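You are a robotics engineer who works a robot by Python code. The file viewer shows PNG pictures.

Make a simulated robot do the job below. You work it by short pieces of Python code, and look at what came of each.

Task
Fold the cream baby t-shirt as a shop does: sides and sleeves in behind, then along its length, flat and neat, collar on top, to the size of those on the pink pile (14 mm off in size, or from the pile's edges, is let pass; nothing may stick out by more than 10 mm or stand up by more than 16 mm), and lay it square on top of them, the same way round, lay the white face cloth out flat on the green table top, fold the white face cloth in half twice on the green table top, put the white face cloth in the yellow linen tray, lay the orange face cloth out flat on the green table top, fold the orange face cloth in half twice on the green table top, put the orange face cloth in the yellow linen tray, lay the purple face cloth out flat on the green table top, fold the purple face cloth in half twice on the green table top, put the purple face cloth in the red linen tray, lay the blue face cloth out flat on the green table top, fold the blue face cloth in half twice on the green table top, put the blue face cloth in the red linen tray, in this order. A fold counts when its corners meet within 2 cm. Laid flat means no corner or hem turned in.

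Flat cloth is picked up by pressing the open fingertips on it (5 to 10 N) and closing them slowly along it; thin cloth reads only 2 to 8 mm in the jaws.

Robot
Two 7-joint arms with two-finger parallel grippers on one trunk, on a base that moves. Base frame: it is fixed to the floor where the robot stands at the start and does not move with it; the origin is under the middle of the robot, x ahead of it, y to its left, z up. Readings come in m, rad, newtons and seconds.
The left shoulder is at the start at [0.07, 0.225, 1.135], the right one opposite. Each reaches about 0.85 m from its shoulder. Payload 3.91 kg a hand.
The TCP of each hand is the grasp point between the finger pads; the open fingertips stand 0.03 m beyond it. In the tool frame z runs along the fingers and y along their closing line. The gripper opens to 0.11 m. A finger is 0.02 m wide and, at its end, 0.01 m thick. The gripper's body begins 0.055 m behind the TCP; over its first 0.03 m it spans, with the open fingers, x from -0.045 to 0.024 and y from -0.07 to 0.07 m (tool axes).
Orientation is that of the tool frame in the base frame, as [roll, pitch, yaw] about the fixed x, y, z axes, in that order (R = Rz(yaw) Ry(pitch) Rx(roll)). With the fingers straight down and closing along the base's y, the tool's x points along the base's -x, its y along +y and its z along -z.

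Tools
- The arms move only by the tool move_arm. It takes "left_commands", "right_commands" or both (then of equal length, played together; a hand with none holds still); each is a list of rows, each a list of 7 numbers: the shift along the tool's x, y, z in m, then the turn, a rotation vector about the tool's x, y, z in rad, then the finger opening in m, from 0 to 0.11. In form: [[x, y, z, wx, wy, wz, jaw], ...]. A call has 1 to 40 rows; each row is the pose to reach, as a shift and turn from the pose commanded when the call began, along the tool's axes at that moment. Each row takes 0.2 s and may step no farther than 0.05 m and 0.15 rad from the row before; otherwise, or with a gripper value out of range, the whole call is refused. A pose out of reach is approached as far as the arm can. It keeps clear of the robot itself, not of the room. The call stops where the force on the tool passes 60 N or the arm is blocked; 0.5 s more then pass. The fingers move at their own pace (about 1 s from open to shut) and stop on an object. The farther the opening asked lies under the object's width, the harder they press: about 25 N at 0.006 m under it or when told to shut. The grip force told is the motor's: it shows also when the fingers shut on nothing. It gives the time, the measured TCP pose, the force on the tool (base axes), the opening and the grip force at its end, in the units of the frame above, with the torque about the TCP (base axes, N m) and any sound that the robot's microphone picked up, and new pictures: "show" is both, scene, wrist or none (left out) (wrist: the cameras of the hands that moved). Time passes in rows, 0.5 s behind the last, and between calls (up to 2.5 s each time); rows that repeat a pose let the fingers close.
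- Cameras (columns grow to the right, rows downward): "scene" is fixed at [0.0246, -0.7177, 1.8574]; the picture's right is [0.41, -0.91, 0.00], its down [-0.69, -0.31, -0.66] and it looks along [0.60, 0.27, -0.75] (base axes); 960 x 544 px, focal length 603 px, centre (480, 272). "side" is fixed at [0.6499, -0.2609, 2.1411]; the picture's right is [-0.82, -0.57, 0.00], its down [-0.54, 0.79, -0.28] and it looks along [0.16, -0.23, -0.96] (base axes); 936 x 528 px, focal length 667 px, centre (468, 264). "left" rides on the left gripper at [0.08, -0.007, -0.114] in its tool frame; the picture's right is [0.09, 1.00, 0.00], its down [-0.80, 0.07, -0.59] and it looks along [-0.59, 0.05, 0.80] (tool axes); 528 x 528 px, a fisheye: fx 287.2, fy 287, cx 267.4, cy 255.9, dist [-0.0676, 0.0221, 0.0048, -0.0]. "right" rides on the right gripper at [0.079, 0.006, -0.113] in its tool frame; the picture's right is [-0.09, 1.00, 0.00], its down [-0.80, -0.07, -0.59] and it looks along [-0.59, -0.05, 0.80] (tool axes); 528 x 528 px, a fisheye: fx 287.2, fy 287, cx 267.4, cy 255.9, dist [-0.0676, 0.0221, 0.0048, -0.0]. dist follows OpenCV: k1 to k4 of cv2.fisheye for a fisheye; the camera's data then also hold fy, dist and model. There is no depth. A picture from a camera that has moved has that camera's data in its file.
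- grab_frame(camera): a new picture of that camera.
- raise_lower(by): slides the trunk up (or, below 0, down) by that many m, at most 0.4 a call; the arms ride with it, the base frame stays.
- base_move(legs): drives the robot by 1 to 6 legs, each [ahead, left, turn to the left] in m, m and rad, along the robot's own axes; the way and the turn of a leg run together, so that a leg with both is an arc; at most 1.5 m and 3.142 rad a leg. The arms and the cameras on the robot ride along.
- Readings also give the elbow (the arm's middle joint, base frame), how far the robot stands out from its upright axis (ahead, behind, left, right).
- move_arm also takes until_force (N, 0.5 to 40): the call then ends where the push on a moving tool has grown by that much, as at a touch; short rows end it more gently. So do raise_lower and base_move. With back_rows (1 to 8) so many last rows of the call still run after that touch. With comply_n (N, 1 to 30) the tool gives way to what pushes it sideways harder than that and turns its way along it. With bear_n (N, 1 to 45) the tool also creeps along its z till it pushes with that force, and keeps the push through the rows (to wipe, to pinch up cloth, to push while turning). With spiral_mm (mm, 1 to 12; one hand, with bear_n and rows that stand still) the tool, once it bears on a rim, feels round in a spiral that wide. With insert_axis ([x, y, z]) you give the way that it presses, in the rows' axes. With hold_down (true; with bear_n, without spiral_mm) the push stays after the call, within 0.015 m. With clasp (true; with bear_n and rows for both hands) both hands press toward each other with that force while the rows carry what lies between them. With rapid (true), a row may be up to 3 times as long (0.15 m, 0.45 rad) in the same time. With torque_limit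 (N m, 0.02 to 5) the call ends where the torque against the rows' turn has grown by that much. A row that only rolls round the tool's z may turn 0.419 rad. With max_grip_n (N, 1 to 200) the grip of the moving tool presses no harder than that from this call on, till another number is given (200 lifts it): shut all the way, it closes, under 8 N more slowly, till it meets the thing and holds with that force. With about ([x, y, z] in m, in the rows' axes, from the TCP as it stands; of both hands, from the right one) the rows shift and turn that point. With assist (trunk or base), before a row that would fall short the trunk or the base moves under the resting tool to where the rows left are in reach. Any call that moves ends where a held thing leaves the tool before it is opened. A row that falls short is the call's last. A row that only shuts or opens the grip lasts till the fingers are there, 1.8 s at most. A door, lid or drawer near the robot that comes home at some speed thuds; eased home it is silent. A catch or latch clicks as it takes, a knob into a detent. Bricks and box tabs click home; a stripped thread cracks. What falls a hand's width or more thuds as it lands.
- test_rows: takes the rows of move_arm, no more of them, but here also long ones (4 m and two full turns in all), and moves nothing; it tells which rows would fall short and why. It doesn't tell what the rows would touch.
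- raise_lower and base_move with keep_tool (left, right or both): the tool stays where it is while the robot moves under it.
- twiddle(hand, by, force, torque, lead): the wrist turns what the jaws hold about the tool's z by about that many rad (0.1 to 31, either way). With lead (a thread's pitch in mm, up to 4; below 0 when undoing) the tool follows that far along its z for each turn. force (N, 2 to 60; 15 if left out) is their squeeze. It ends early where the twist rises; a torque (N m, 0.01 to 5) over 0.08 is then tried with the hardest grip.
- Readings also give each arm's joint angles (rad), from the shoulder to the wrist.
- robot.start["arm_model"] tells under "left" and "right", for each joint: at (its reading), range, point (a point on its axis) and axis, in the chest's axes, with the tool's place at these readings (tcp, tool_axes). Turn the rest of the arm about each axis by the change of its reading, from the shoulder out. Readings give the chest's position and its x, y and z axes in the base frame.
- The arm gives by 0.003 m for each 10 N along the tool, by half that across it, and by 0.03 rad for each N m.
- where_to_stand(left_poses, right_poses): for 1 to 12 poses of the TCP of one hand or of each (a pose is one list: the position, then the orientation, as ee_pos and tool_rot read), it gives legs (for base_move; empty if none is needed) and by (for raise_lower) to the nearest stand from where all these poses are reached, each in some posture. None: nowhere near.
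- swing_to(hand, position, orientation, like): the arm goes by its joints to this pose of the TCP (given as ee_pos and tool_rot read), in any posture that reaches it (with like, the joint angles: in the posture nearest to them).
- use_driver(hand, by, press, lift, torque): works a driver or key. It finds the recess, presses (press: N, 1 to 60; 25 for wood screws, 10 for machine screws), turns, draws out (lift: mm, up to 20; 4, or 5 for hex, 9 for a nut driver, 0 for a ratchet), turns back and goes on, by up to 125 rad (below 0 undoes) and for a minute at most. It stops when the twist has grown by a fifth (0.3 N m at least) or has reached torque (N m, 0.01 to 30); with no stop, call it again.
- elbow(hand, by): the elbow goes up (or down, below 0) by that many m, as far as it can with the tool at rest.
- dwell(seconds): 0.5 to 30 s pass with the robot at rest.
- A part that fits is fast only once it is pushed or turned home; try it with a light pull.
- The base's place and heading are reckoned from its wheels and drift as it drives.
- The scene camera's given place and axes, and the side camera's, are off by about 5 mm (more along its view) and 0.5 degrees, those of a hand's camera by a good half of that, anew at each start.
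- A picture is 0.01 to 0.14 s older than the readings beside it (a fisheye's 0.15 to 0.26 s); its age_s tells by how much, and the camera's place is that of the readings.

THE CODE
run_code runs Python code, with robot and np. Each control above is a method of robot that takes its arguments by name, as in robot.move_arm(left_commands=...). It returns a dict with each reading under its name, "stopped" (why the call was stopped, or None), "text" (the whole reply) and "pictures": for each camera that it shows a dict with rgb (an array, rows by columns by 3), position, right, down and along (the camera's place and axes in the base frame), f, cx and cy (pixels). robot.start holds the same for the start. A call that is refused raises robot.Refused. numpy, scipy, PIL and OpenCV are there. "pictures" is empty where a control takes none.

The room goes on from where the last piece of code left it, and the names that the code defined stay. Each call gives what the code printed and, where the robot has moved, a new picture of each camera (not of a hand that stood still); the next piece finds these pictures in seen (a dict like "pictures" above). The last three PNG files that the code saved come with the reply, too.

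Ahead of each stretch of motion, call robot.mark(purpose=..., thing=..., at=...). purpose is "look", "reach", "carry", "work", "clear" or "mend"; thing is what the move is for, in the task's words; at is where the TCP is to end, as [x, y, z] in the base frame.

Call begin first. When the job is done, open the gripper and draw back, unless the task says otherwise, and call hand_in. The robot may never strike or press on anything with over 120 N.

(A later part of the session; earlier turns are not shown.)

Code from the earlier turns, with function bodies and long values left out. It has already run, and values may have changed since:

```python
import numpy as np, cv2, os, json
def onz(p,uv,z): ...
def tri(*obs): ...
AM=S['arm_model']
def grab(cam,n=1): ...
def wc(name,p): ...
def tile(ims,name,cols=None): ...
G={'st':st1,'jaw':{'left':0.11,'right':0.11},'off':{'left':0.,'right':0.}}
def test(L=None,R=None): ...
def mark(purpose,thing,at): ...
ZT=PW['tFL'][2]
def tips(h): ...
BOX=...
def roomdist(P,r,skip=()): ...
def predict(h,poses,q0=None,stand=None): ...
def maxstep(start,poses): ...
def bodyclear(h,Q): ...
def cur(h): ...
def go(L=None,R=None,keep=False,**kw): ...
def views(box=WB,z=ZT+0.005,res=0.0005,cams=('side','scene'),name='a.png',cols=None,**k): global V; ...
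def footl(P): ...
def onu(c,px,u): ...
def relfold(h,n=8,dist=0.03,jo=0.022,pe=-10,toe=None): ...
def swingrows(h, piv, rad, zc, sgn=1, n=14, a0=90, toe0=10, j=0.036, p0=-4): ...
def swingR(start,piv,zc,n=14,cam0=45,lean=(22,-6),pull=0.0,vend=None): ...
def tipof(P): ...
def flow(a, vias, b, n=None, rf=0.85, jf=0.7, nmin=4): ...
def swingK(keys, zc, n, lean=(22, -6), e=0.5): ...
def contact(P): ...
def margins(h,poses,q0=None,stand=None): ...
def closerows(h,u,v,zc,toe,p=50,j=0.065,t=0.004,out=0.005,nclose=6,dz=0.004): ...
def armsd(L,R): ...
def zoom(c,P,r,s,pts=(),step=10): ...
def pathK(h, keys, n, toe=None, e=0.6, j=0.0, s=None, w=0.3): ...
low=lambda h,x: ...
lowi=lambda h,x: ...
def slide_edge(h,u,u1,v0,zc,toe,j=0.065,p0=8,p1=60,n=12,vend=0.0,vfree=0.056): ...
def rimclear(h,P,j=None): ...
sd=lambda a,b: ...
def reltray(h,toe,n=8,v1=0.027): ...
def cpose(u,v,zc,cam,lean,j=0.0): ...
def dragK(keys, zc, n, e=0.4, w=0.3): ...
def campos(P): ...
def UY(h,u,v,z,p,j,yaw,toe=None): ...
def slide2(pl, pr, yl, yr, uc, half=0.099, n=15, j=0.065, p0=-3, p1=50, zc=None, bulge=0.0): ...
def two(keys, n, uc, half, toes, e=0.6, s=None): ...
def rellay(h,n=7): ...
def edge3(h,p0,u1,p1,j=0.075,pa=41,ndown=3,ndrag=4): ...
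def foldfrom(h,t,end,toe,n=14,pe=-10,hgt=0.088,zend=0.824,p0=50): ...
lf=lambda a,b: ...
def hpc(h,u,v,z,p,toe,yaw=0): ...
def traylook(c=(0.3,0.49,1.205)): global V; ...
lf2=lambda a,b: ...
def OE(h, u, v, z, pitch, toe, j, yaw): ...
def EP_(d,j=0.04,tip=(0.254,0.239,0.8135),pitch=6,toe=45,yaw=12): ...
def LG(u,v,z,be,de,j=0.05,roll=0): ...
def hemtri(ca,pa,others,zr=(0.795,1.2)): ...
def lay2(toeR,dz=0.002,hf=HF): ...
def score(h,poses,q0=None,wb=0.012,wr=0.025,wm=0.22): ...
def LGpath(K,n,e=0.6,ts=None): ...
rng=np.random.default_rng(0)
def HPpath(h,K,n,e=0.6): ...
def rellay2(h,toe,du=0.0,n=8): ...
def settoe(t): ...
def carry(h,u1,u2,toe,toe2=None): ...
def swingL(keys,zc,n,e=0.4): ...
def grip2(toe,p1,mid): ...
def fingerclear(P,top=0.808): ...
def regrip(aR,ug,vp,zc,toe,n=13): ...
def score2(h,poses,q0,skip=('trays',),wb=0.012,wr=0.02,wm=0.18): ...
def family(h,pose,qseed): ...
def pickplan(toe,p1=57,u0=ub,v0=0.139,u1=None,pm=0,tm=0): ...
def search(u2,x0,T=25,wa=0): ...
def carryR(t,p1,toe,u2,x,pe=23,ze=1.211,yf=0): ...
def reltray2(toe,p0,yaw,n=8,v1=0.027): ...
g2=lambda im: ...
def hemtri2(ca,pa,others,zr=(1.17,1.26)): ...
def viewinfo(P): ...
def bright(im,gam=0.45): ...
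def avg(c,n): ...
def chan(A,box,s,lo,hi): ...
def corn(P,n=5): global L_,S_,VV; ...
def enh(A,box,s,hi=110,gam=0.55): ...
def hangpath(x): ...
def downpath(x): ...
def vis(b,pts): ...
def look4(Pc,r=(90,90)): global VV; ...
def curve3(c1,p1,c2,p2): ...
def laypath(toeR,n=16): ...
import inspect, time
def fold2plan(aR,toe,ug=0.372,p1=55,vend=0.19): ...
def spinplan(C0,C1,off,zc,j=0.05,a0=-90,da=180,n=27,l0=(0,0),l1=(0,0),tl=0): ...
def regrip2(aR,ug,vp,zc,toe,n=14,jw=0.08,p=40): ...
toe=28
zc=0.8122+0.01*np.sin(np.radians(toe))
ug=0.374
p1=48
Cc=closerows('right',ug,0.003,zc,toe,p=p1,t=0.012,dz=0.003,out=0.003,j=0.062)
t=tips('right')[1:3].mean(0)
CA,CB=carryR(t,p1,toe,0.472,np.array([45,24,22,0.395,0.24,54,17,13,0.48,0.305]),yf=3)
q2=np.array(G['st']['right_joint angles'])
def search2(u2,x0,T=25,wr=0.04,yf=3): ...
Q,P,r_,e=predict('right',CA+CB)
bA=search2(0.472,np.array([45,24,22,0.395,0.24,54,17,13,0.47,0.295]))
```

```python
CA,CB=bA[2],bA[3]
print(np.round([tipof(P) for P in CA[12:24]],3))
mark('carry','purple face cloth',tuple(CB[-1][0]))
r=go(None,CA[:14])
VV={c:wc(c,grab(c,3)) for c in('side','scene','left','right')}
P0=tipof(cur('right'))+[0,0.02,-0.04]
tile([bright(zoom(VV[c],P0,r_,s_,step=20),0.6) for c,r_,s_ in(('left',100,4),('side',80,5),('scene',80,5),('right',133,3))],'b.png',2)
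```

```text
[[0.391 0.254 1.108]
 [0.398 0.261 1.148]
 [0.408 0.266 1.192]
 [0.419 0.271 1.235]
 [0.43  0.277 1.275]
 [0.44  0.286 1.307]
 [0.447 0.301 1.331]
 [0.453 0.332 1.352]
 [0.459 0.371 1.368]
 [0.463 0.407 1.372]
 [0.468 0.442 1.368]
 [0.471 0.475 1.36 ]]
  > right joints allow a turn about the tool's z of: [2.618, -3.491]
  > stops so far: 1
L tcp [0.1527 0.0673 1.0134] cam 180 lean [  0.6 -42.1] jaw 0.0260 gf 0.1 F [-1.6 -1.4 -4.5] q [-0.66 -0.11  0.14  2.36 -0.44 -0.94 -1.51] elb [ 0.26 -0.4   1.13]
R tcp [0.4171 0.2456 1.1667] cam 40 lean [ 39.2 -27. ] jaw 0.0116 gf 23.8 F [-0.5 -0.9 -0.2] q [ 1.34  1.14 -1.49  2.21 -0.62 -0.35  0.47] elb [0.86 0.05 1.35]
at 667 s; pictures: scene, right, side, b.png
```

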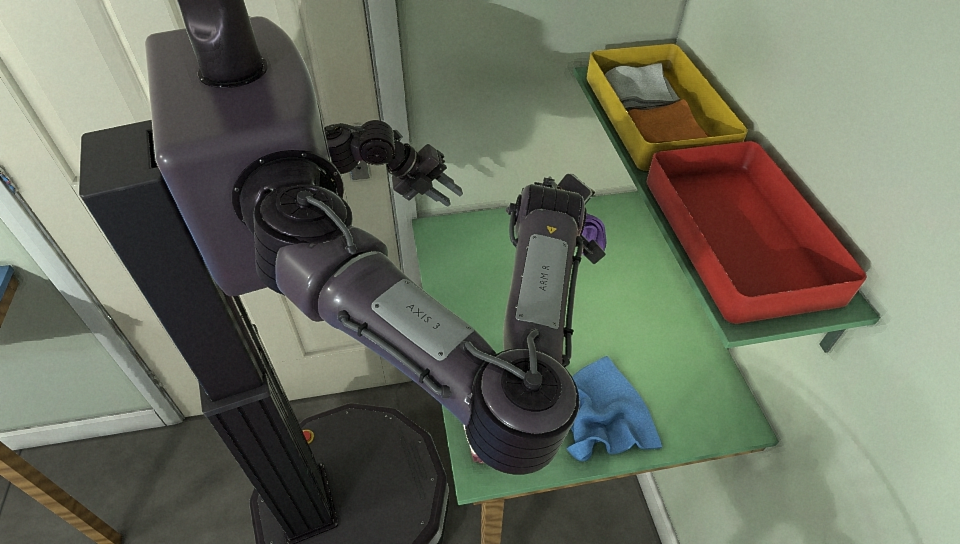

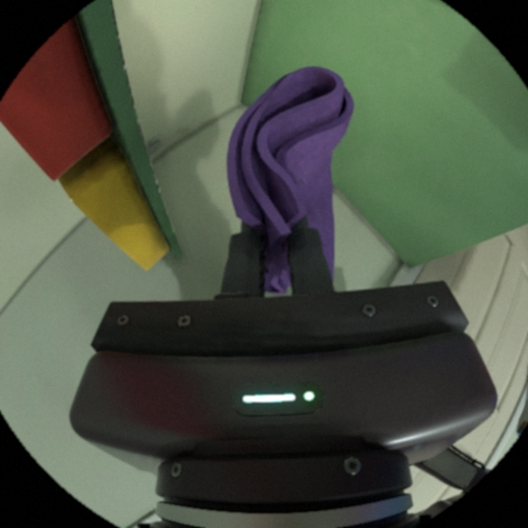

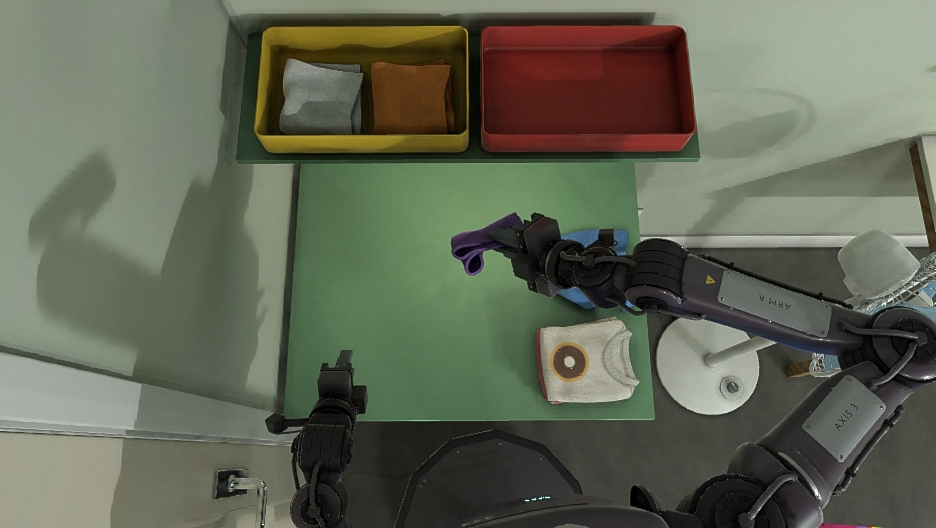

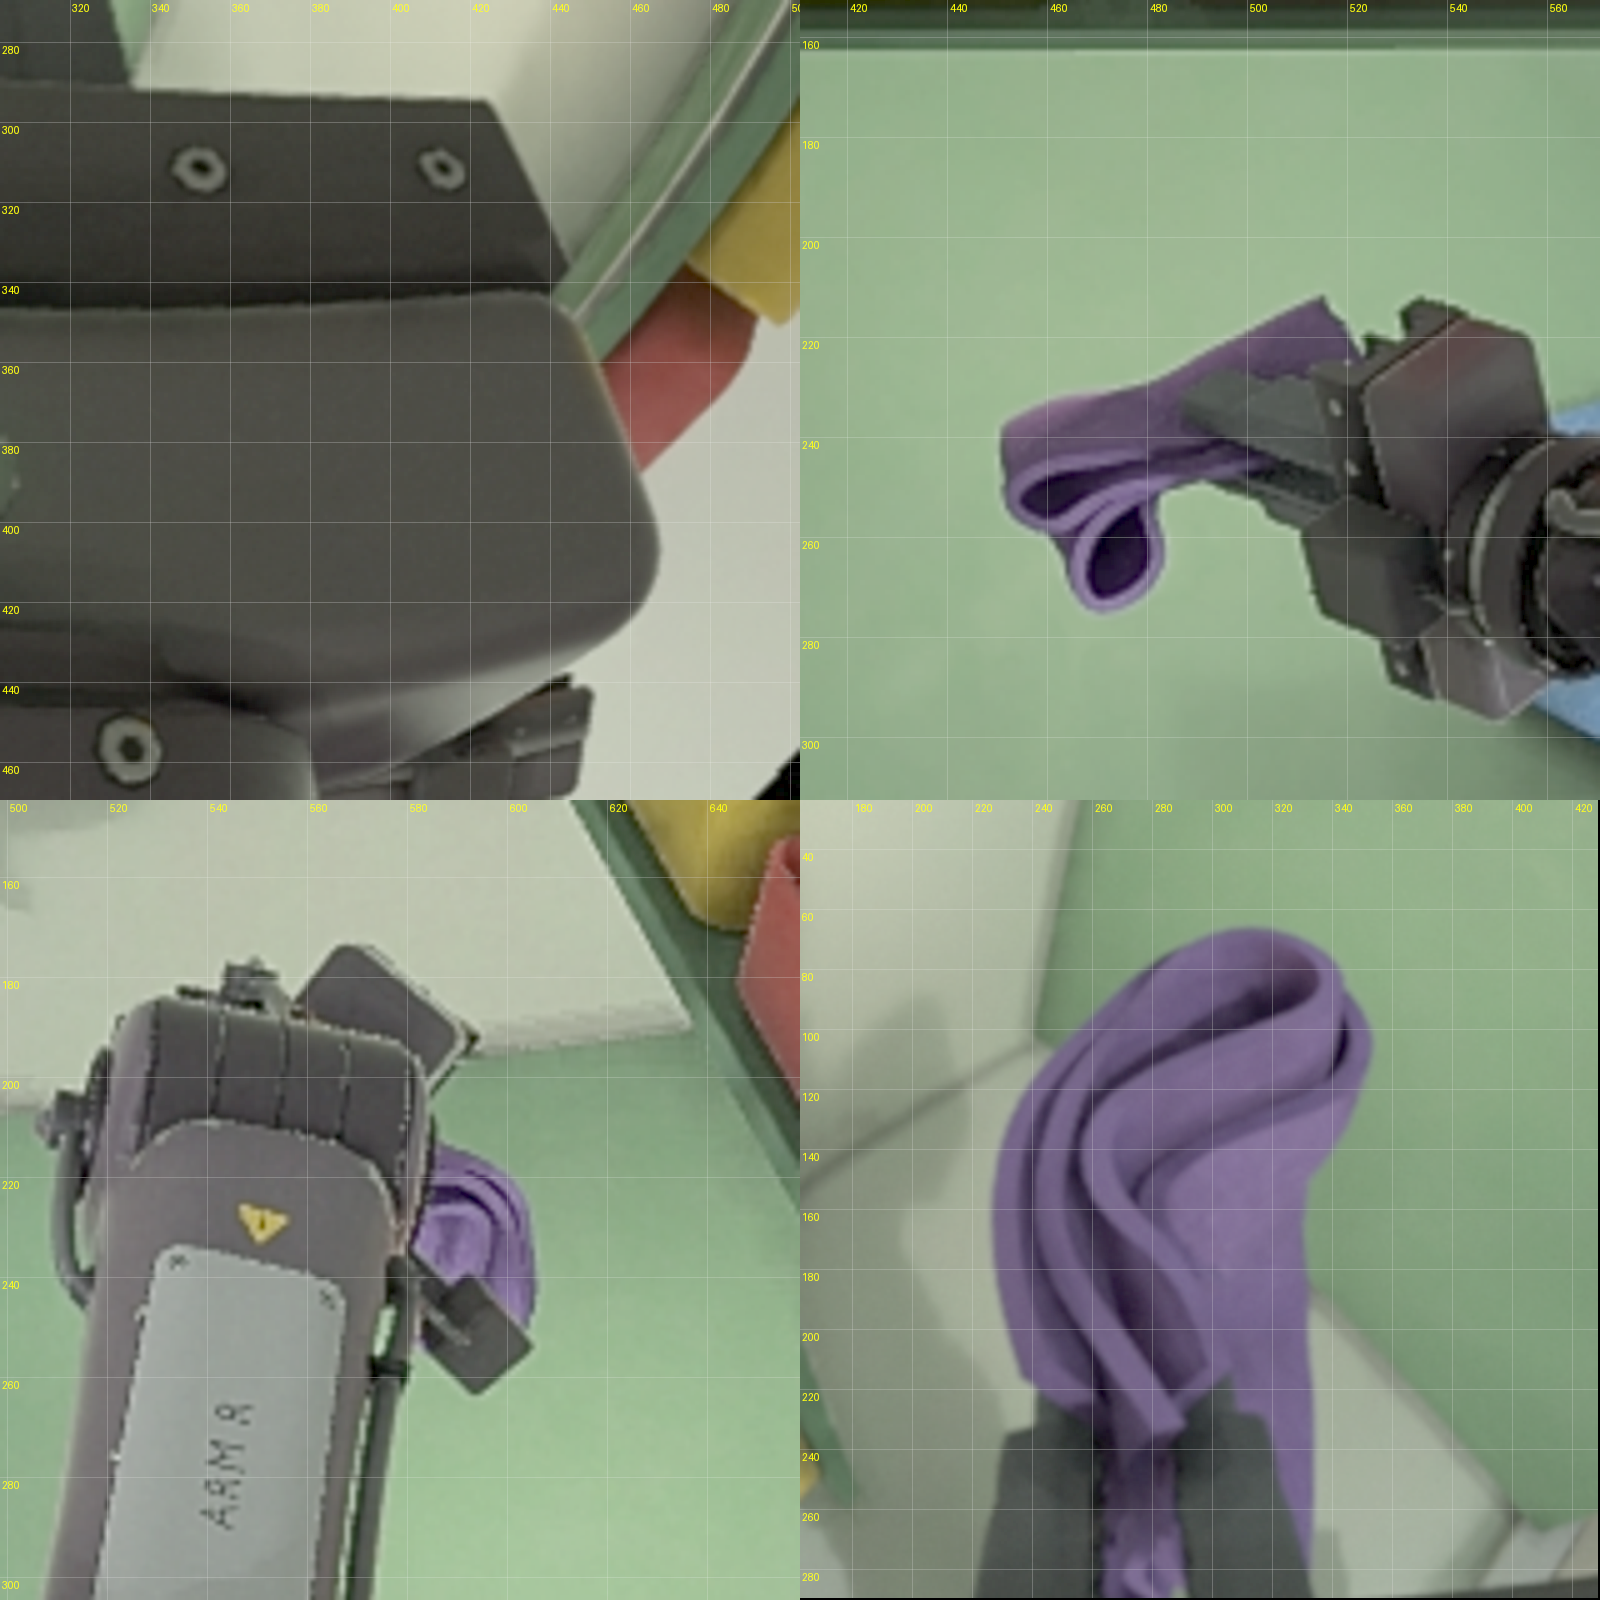

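```python
print(margins('right',CA[14:]+CB))
r=go(None,CA[14:])
VV={c:wc(c,grab(c,3)) for c in('side','scene','right')}
P0=np.array([0.472,0.51,1.21])
tile([bright(zoom(VV[c],P0,r_,s_,step=20),0.6) for c,r_,s_ in(('side',80,4),('scene',80,4),('right',160,2))],'b.png',3)
```

```text
mar 0.28@1 j3 body 0.069@13 err 0.000 shelf 0.026 trays -0.020 fan 0.040 q [ 1.61  0.74 -1.39  1.2  -1.18  0.14  0.56]
  > right joints allow a turn about the tool's z of: [2.793, -4.014]
  > stops so far: 1
L tcp [0.1527 0.0678 1.0132] cam 180 lean [  0.6 -42.1] jaw 0.0260 gf 0.0 F [-1.4 -0.  -4.2] q [-0.67 -0.11  0.14  2.36 -0.44 -0.94 -1.51] elb [ 0.26 -0.4   1.14]
R tcp [0.4852 0.4758 1.2894] cam 21 lean [ 29.8 -29.9] jaw 0.0116 gf 23.2 F [-0.8 -0.6  1.1] q [ 1.66  0.78 -1.38  1.28 -1.05  0.04  0.51] elb [0.78 0.12 1.41]
at 671 s; pictures: scene, right, side, b.png
```

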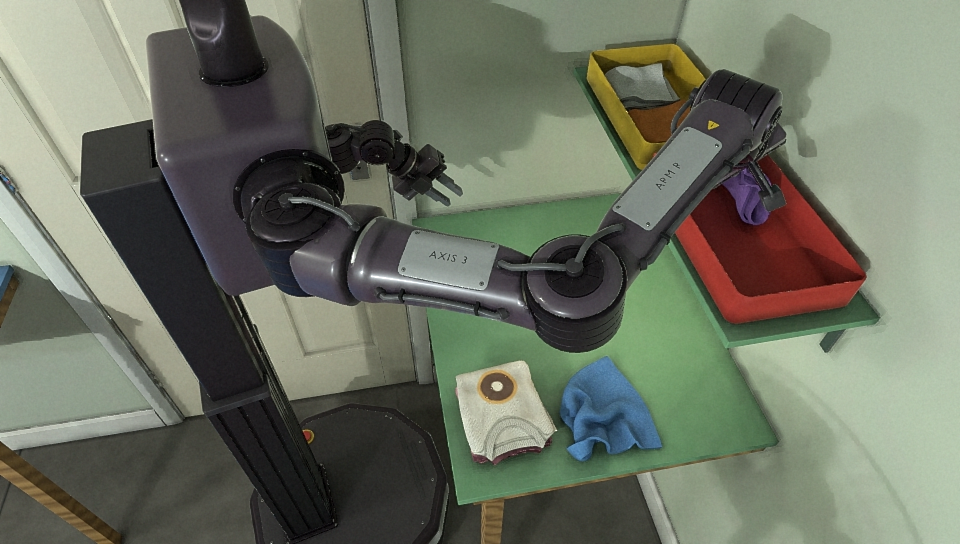

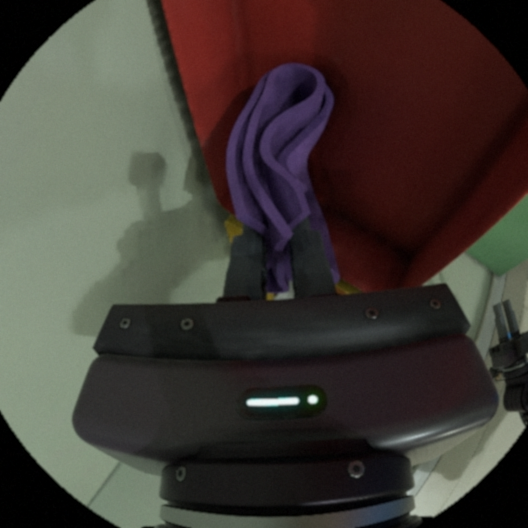

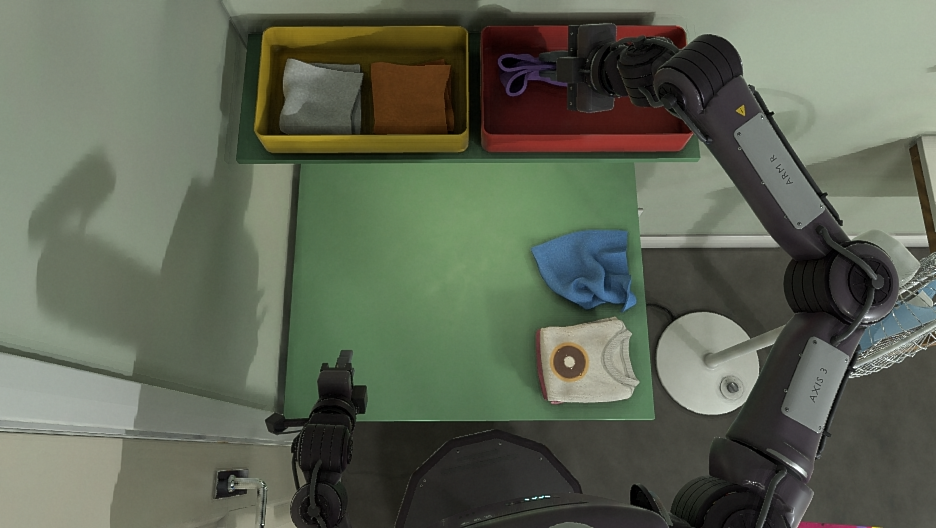

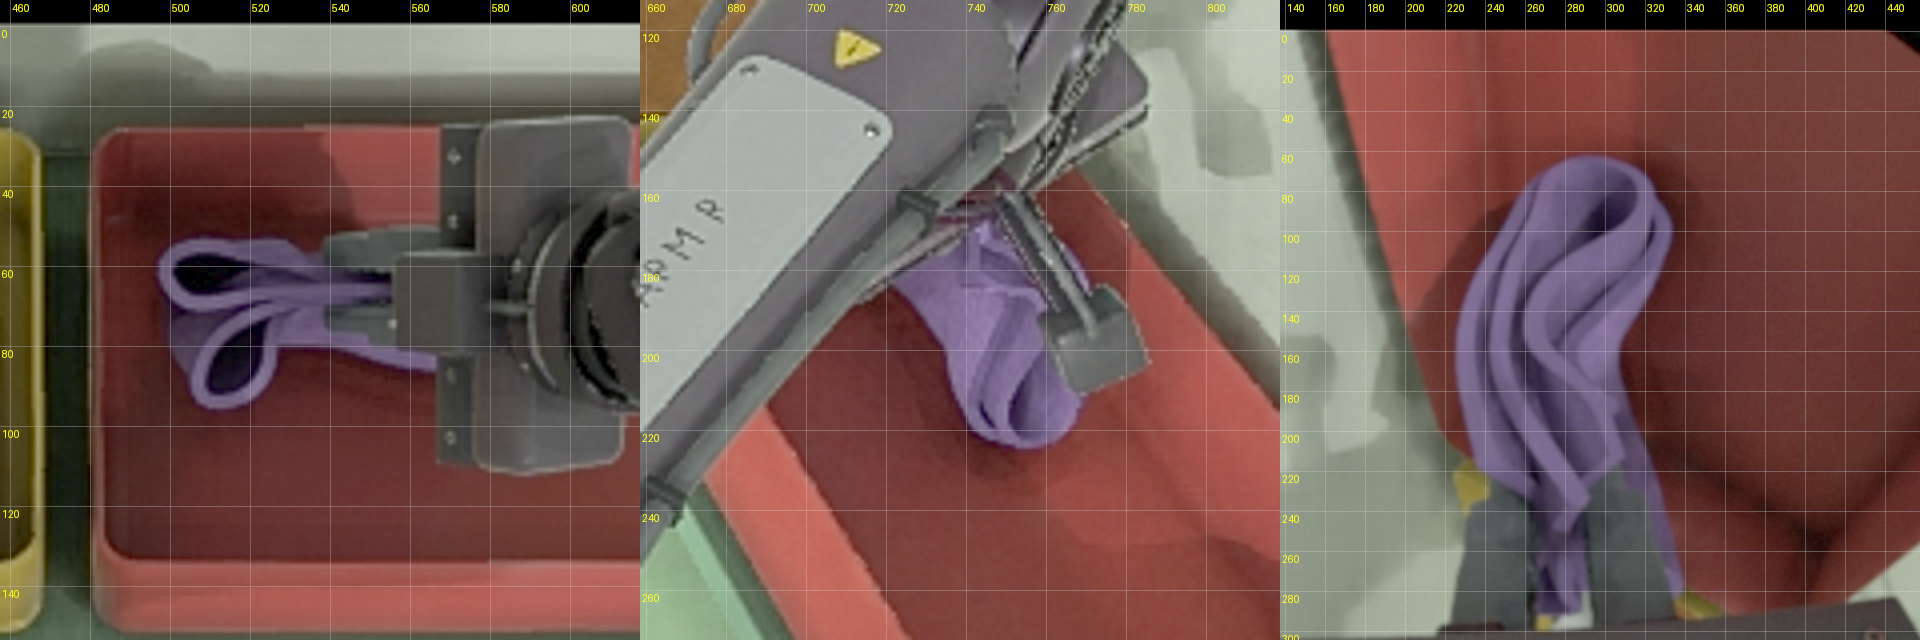

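```python
r=go(None,CB)
VV={c:wc(c,grab(c,3)) for c in('side','scene','right')}
P0=np.array([0.472,0.48,1.2])
tile([bright(zoom(VV[c],P0,r_,s_,step=20),0.6) for c,r_,s_ in(('side',80,4),('scene',80,4),('right',160,2))],'b.png',3)
RT=reltray2(toe,23,3)
print(rimclear('right',RT),margins('right',RT))
```

```text
> right joints allow a turn about the tool's z of: [2.618, -4.189]
  > stops so far: 1
L tcp [0.1527 0.0673 1.0134] cam 180 lean [  0.6 -42.1] jaw 0.0260 gf 0.0 F [-2.  -0.4 -4.2] q [-0.67 -0.11  0.14  2.36 -0.44 -0.93 -1.51] elb [ 0.26 -0.4   1.14]
R tcp [0.4869 0.4428 1.236 ] cam 15 lean [ 29.2 -18.5] jaw 0.0114 gf 23.5 F [-1.1  0.4  1.6] q [ 1.62  0.75 -1.39  1.23 -1.18  0.14  0.57] elb [0.77 0.12 1.4 ]
[0.011 0.008 0.01  0.014 0.015 0.021 0.027 0.041] mar 0.18@5 j4 body 0.068@2 err 0.000 shelf 0.029 trays -0.020 q [ 1.74  0.84 -1.36  1.35 -1.28  0.16  0.62]
at 673 s; pictures: scene, right, side, b.png
```

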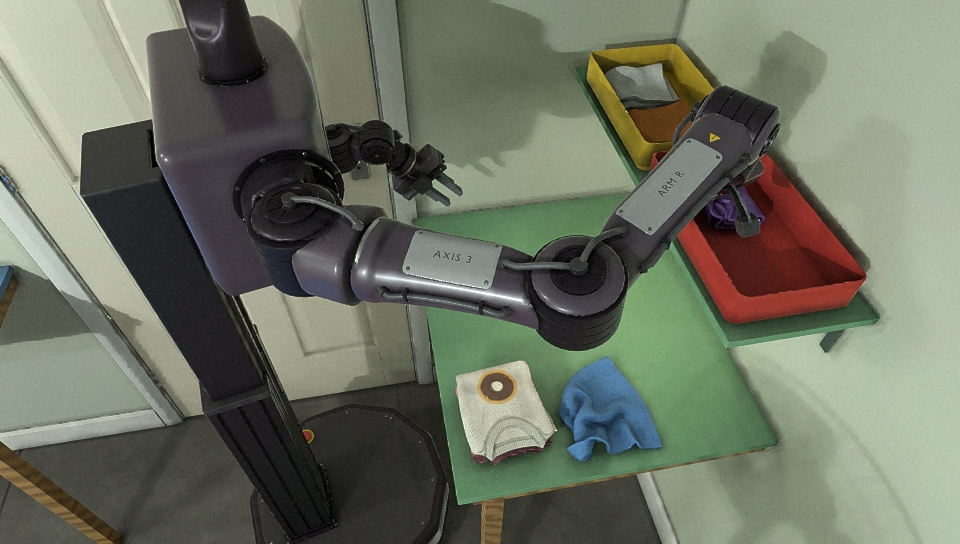

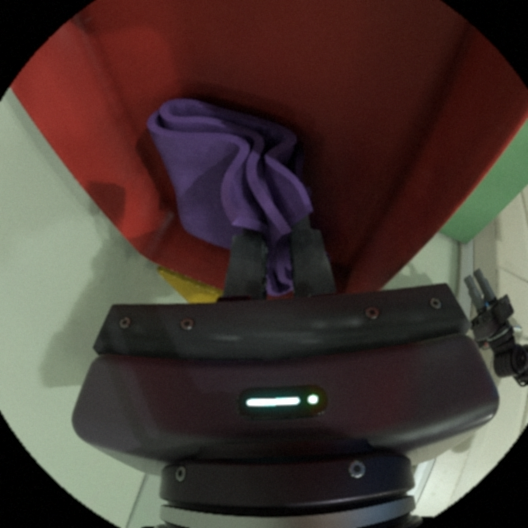

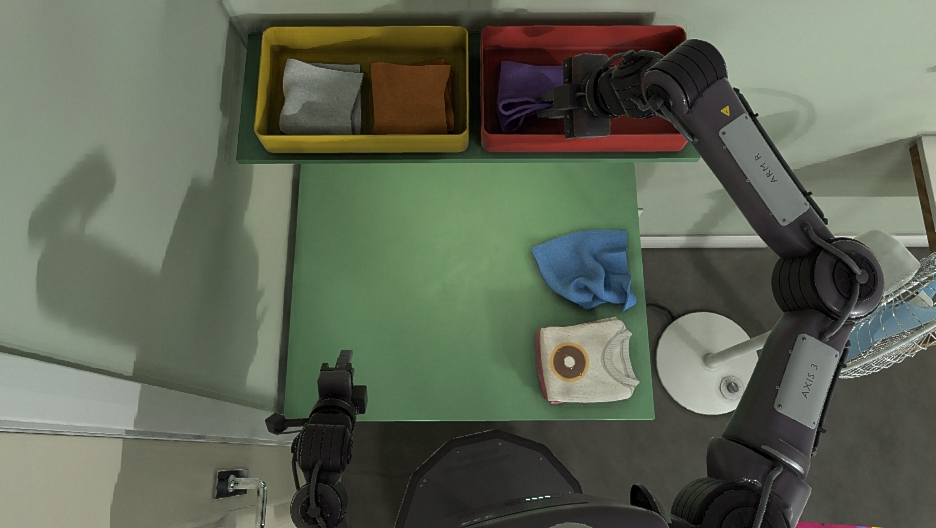

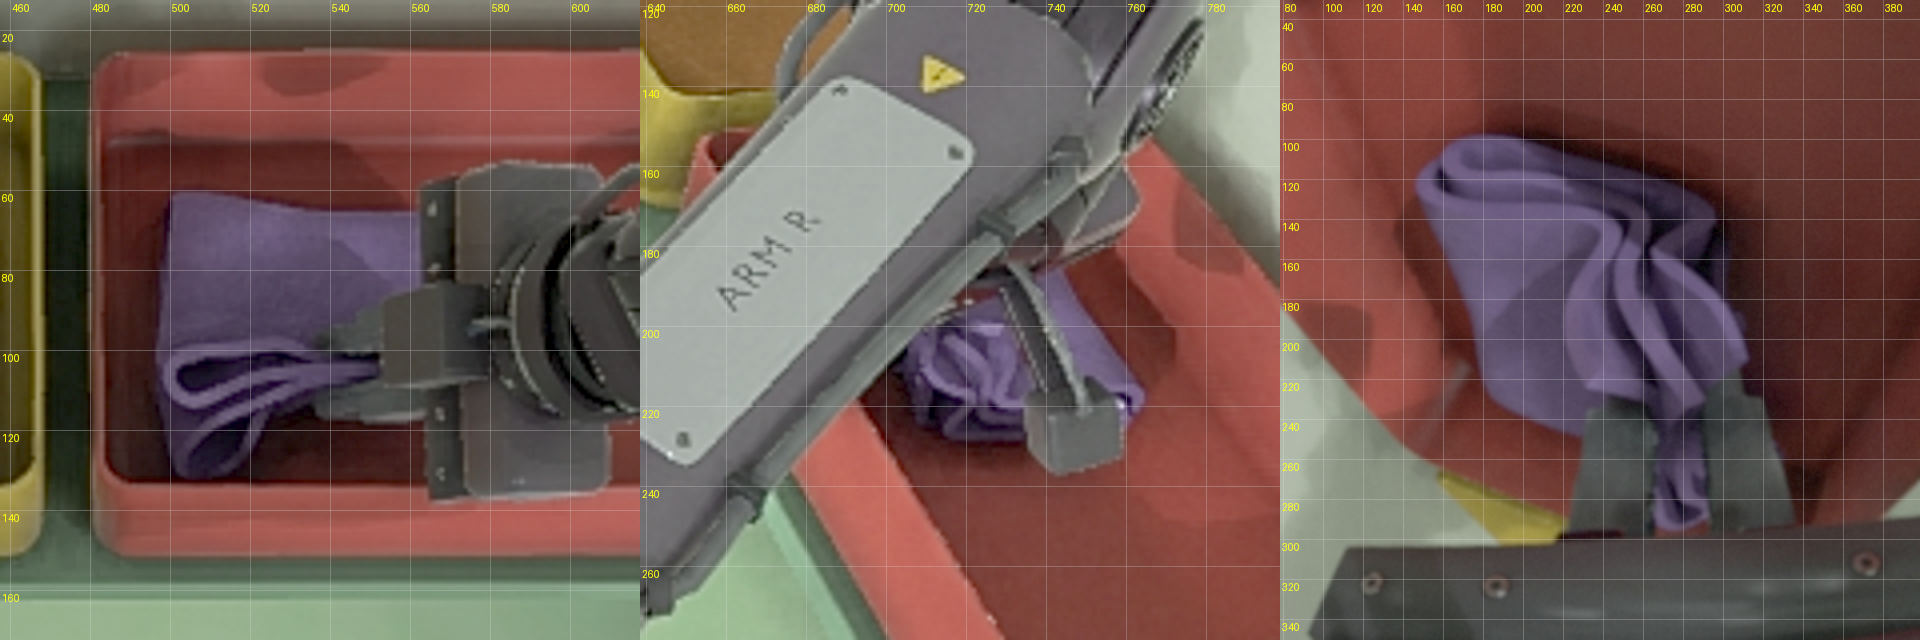

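```python
mark('clear','purple face cloth',tuple(RT[-1][0]))
r=go(None,RT)
VV={c:wc(c,grab(c,4)) for c in('side','scene','right')}
P0=np.array([0.49,0.46,1.2])
tile([bright(zoom(VV[c],P0,r_,s_,step=20),0.6) for c,r_,s_ in(('side',80,4),('scene',80,4),('right',106,3))],'b.png',3)
```

```text
> right joints allow a turn about the tool's z of: [2.443, -4.014]
  > stops so far: 1
L tcp [0.1529 0.0674 1.0135] cam 180 lean [  0.6 -42.1] jaw 0.0260 gf 0.1 F [-2.1 -0.6 -3.7] q [-0.67 -0.11  0.14  2.36 -0.44 -0.94 -1.51] elb [ 0.26 -0.4   1.14]
R tcp [0.5075 0.4178 1.3117] cam 16 lean [ 29.3 -21. ] jaw 0.0306 gf 0.1 F [-1.2 -0.6 -1. ] q [ 1.78  0.85 -1.42  1.37 -1.26  0.18  0.65] elb [0.8  0.1  1.43]
at 675 s; pictures: scene, right, side, b.png
```

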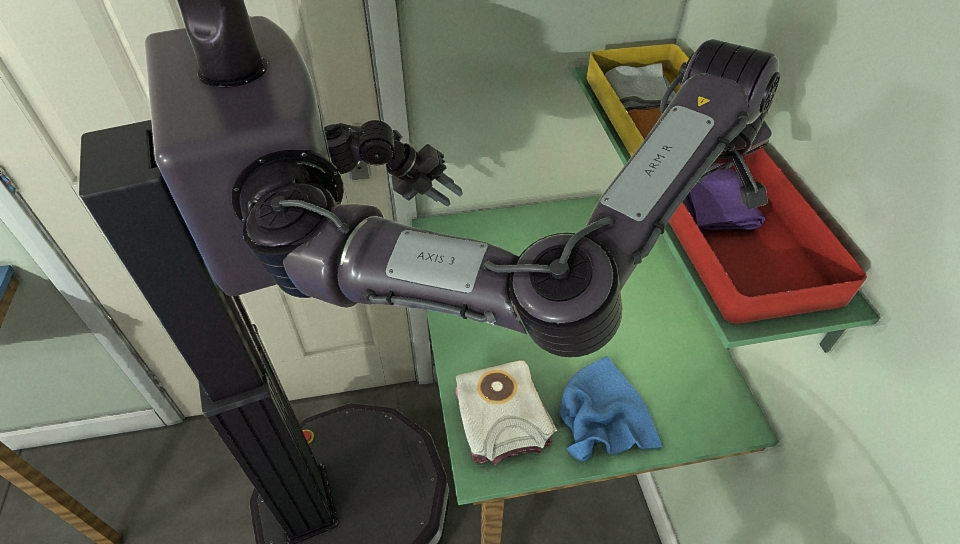

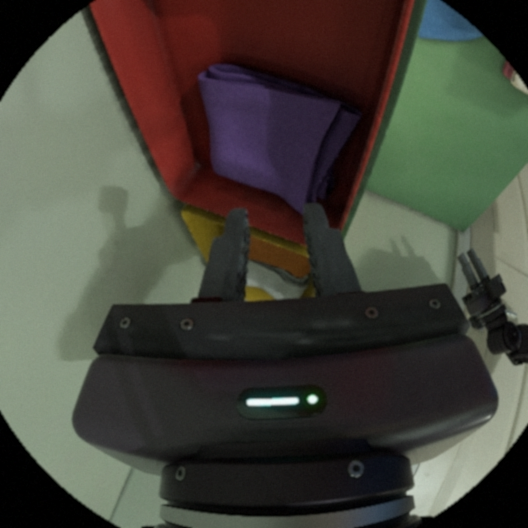

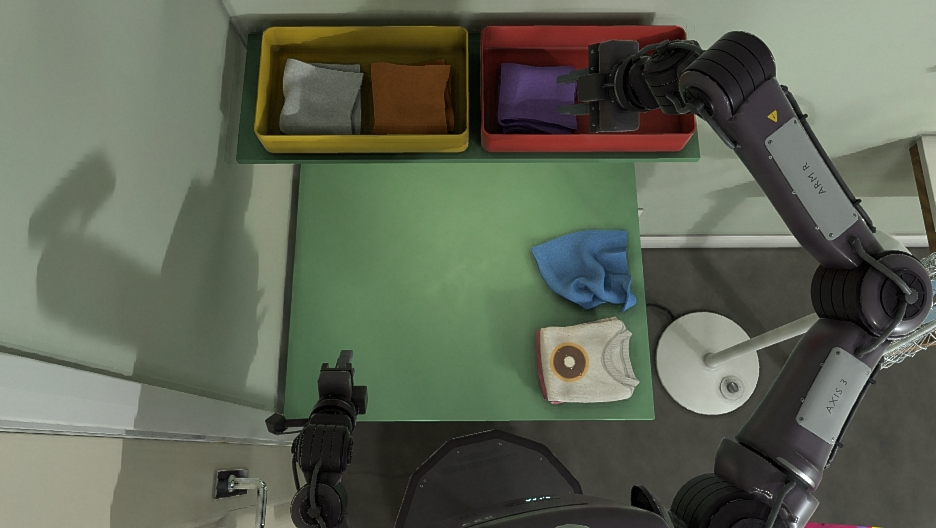

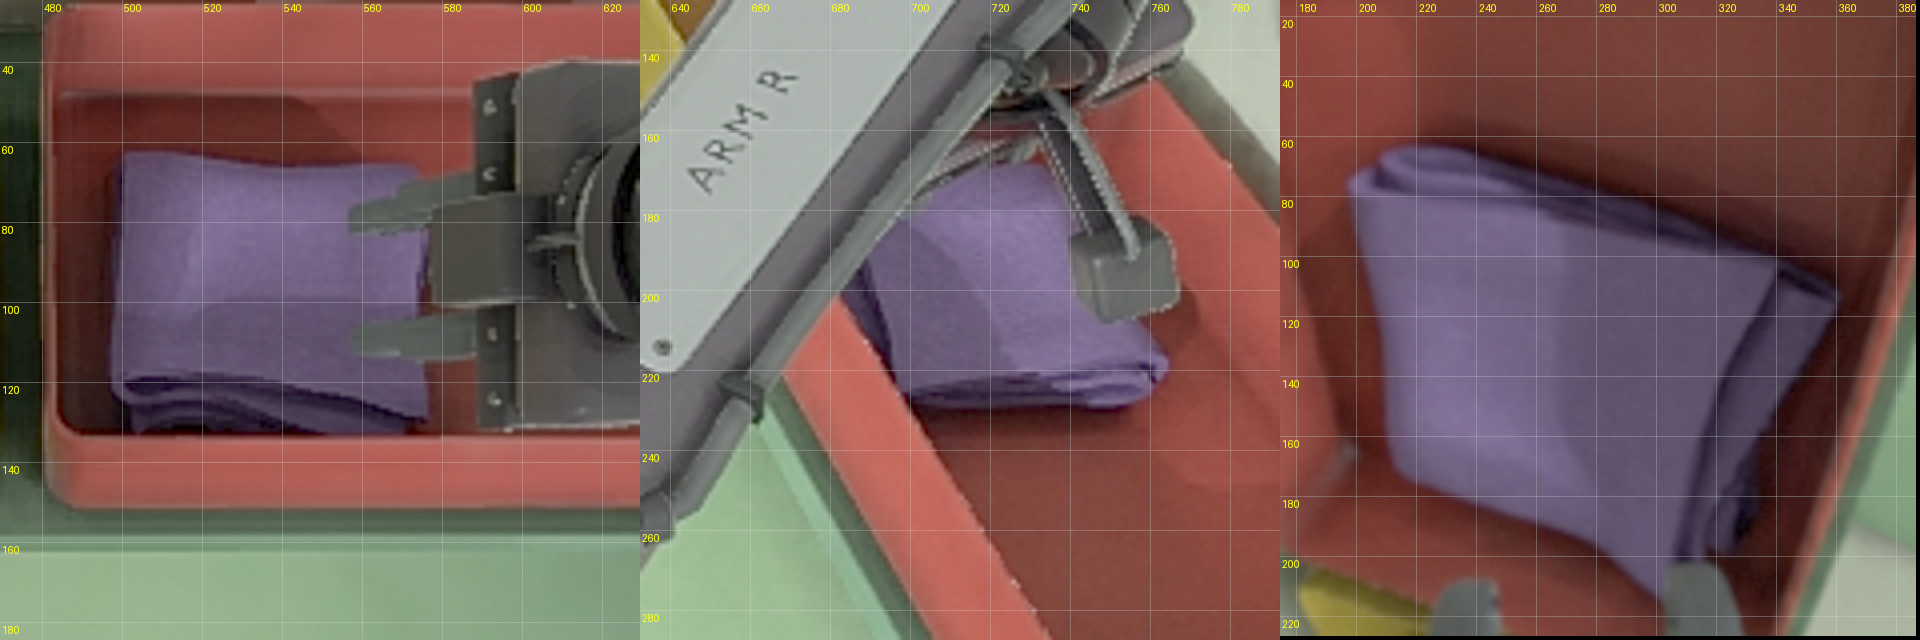

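```python
VV={c:wc(c,grab(c,8)) for c in('side','scene','right')}
P0=np.array([0.527,0.415,1.195])
tile([bright(zoom(VV['right'],P0,40,12),0.42),bright(zoom(VV['side'],P0,24,20),0.45)],'b.png',2)
```

```text
at 675 s; pictures: b.png
```

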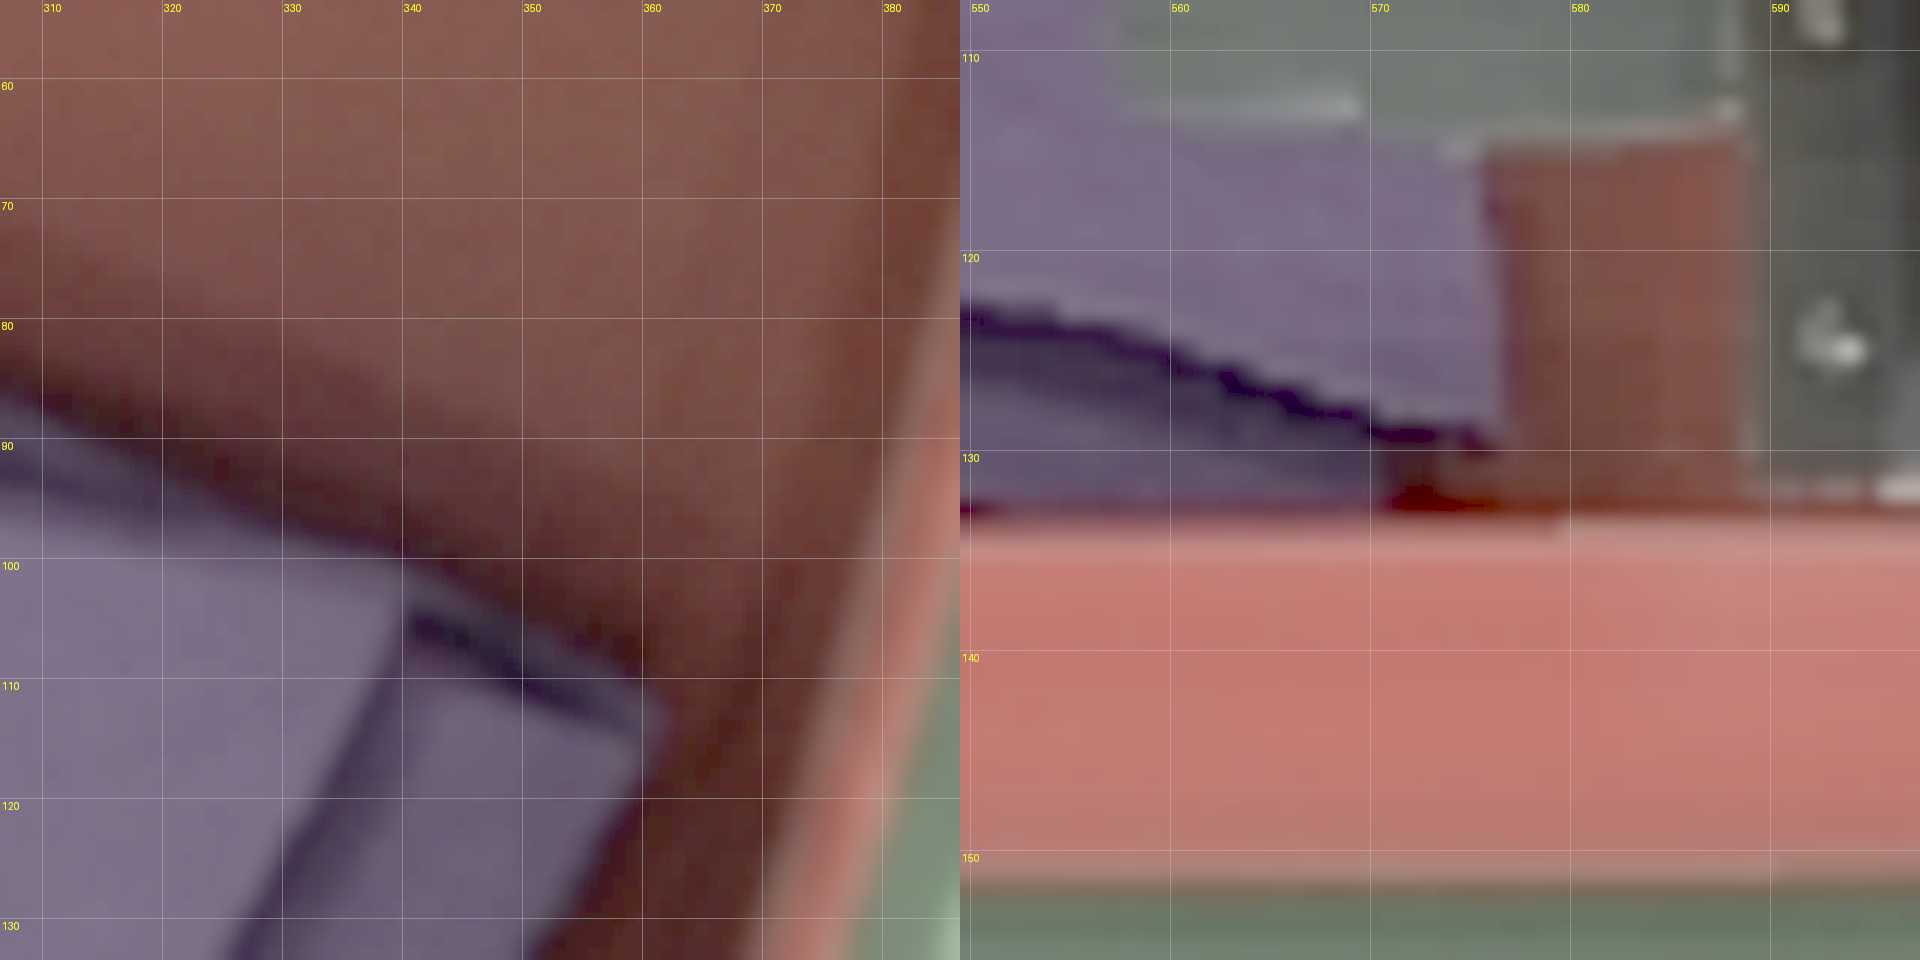

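```python
c=VV['right']
print(tri((c,(340.5,101.5)),(VV['side'],(576.5,129.3))))
for nm,px,z in(('L4',(340.5,101.5),1.2),('L4',(340.5,101.5),1.205),('L3',(360,115.5),1.194),('L2',(362.5,112.5),1.19),('L1?',(362.5,112.5),1.186)):print(nm,np.round(onz(c,px,z),4))
print(onz(VV['side'],(570.5,131),1.194),onz(VV['side'],(573.5,131),1.19))
A_=np.mean([grab('right',1)['rgb'].astype(float) for i in range(10)],0)
tile([enh(A_,(290,70,380,210),9,hi=130,gam=0.6)],'b.png',1)
```

```text
(array([0.5273, 0.4162, 1.2056]), [np.float64(0.0011792814861454187), np.float64(0.0011792814861454554)])
L4 [0.523 0.418 1.2  ]
L4 [0.5262 0.4173 1.205 ]
L3 [0.5122 0.4033 1.194 ]
L2 [0.5129 0.4022 1.19  ]
L1? [0.5102 0.4024 1.186 ]
[0.5204 0.4181 1.194 ] [0.5258 0.4201 1.19  ]
at 675 s; pictures: b.png
```

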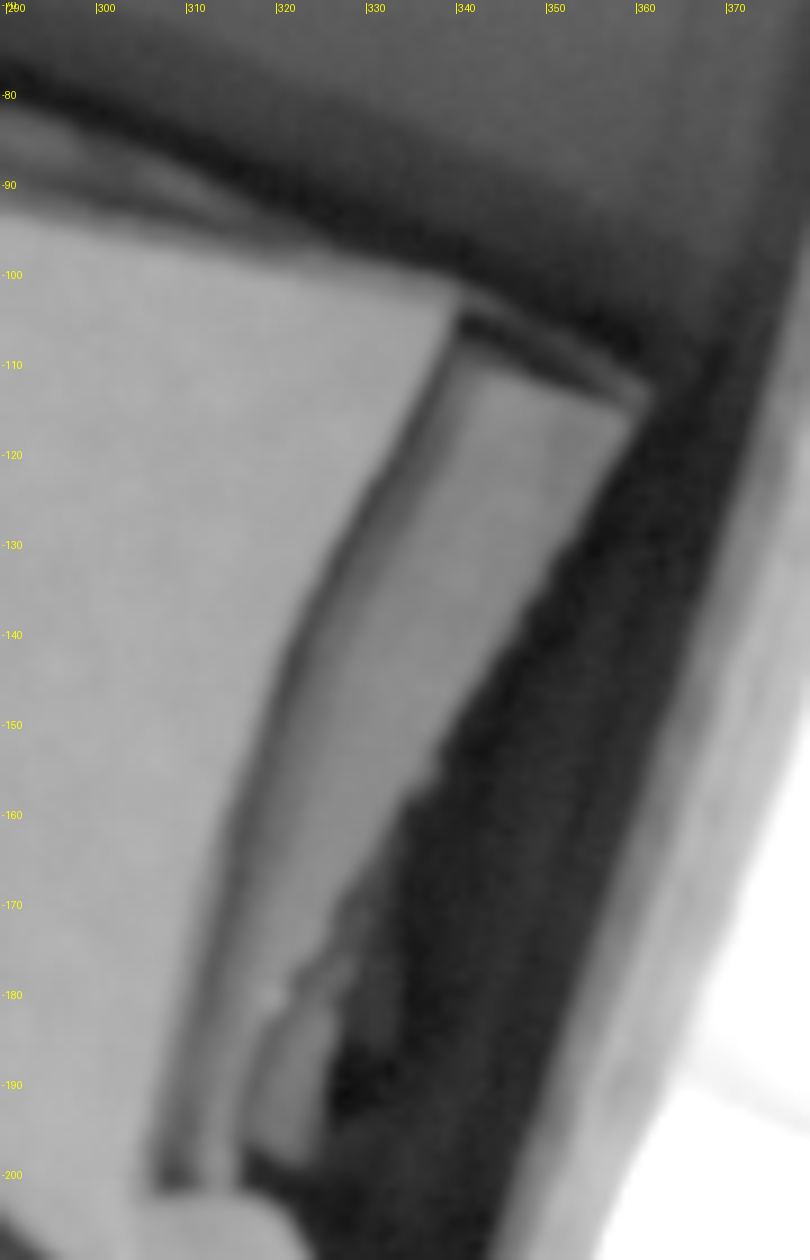

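```python
S_=VV['side']
for z in (1.19,1.195,1.2,1.205):
    print(z,'L4',np.round(onz(c,(340.5,101.5),z),4),np.round(onz(S_,(576.5,129.3),z),4),'| L3 edge',np.round(onz(c,(342,110),z),4),np.round(onz(S_,(570.6,131.5),z),4),'corner',np.round(onz(c,(360,115.5),z),4),'| L2 edge',np.round(onz(c,(345,103.5),z),4),np.round(onz(S_,(573.4,131.5),z),4),np.round(onz(c,(362.3,112.5),z),4))
A_=np.mean([grab('side',1)['rgb'].astype(float) for i in range(12)],0)
B_=np.mean([grab('scene',1)['rgb'].astype(float) for i in range(12)],0)
tile([enh(A_,(545,112,590,140),20,hi=130,gam=0.6),enh(B_,(680,205,725,240),20,hi=130,gam=0.6)],'b.png',2)
```

```text
1.19 L4 [0.5165 0.4193 1.19  ] [0.5306 0.4231 1.19  ] | L3 edge [0.5092 0.4171 1.19  ] [0.5212 0.4193 1.19  ] corner [0.5095 0.4034 1.19  ] | L2 edge [0.5159 0.4159 1.19  ] [0.5256 0.4193 1.19  ] [0.5128 0.4024 1.19  ]
1.195 L4 [0.5197 0.4186 1.195 ] [0.5297 0.4205 1.195 ] | L3 edge [0.5127 0.4165 1.195 ] [0.5203 0.4167 1.195 ] corner [0.5129 0.4032 1.195 ] | L2 edge [0.5192 0.4153 1.195 ] [0.5247 0.4167 1.195 ] [0.5162 0.4022 1.195 ]
1.2 L4 [0.523 0.418 1.2  ] [0.5288 0.4179 1.2   ] | L3 edge [0.5161 0.4159 1.2   ] [0.5194 0.4141 1.2   ] corner [0.5163 0.403  1.2   ] | L2 edge [0.5224 0.4147 1.2   ] [0.5238 0.4141 1.2   ] [0.5195 0.402  1.2   ]
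1.205 L4 [0.5262 0.4173 1.205 ] [0.5278 0.4153 1.205 ] | L3 edge [0.5195 0.4153 1.205 ] [0.5185 0.4115 1.205 ] corner [0.5197 0.4028 1.205 ] | L2 edge [0.5257 0.4142 1.205 ] [0.5229 0.4115 1.205 ] [0.5228 0.4018 1.205 ]
at 675 s; pictures: b.png
```

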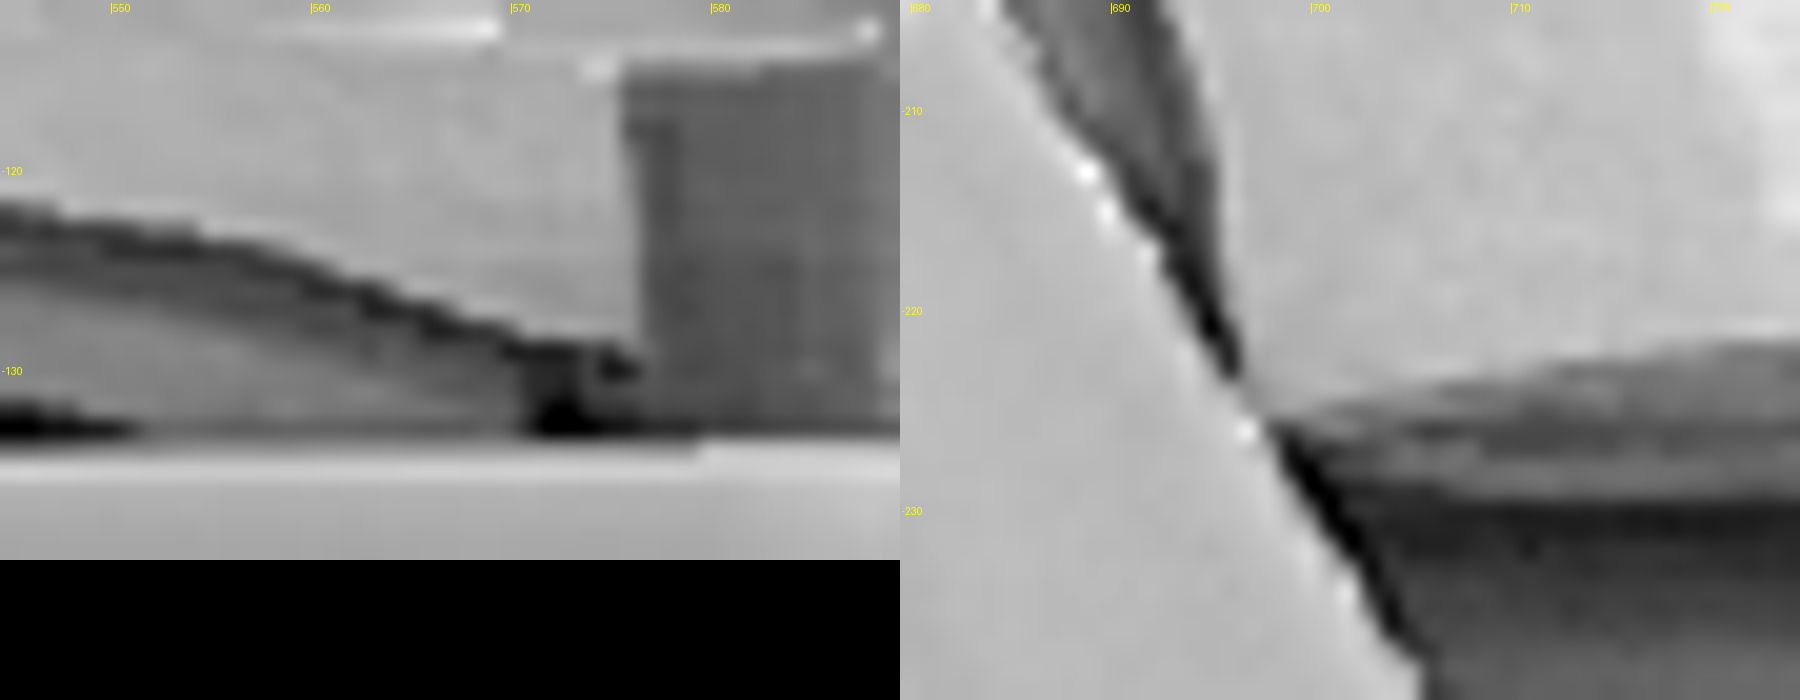

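```python
views(box=(0.46,0.18,0.74,0.42),z=ZT+0.005,res=0.0003,cams=('side','scene'),cols=2)
```

```text
at 675 s; pictures: a.png
```

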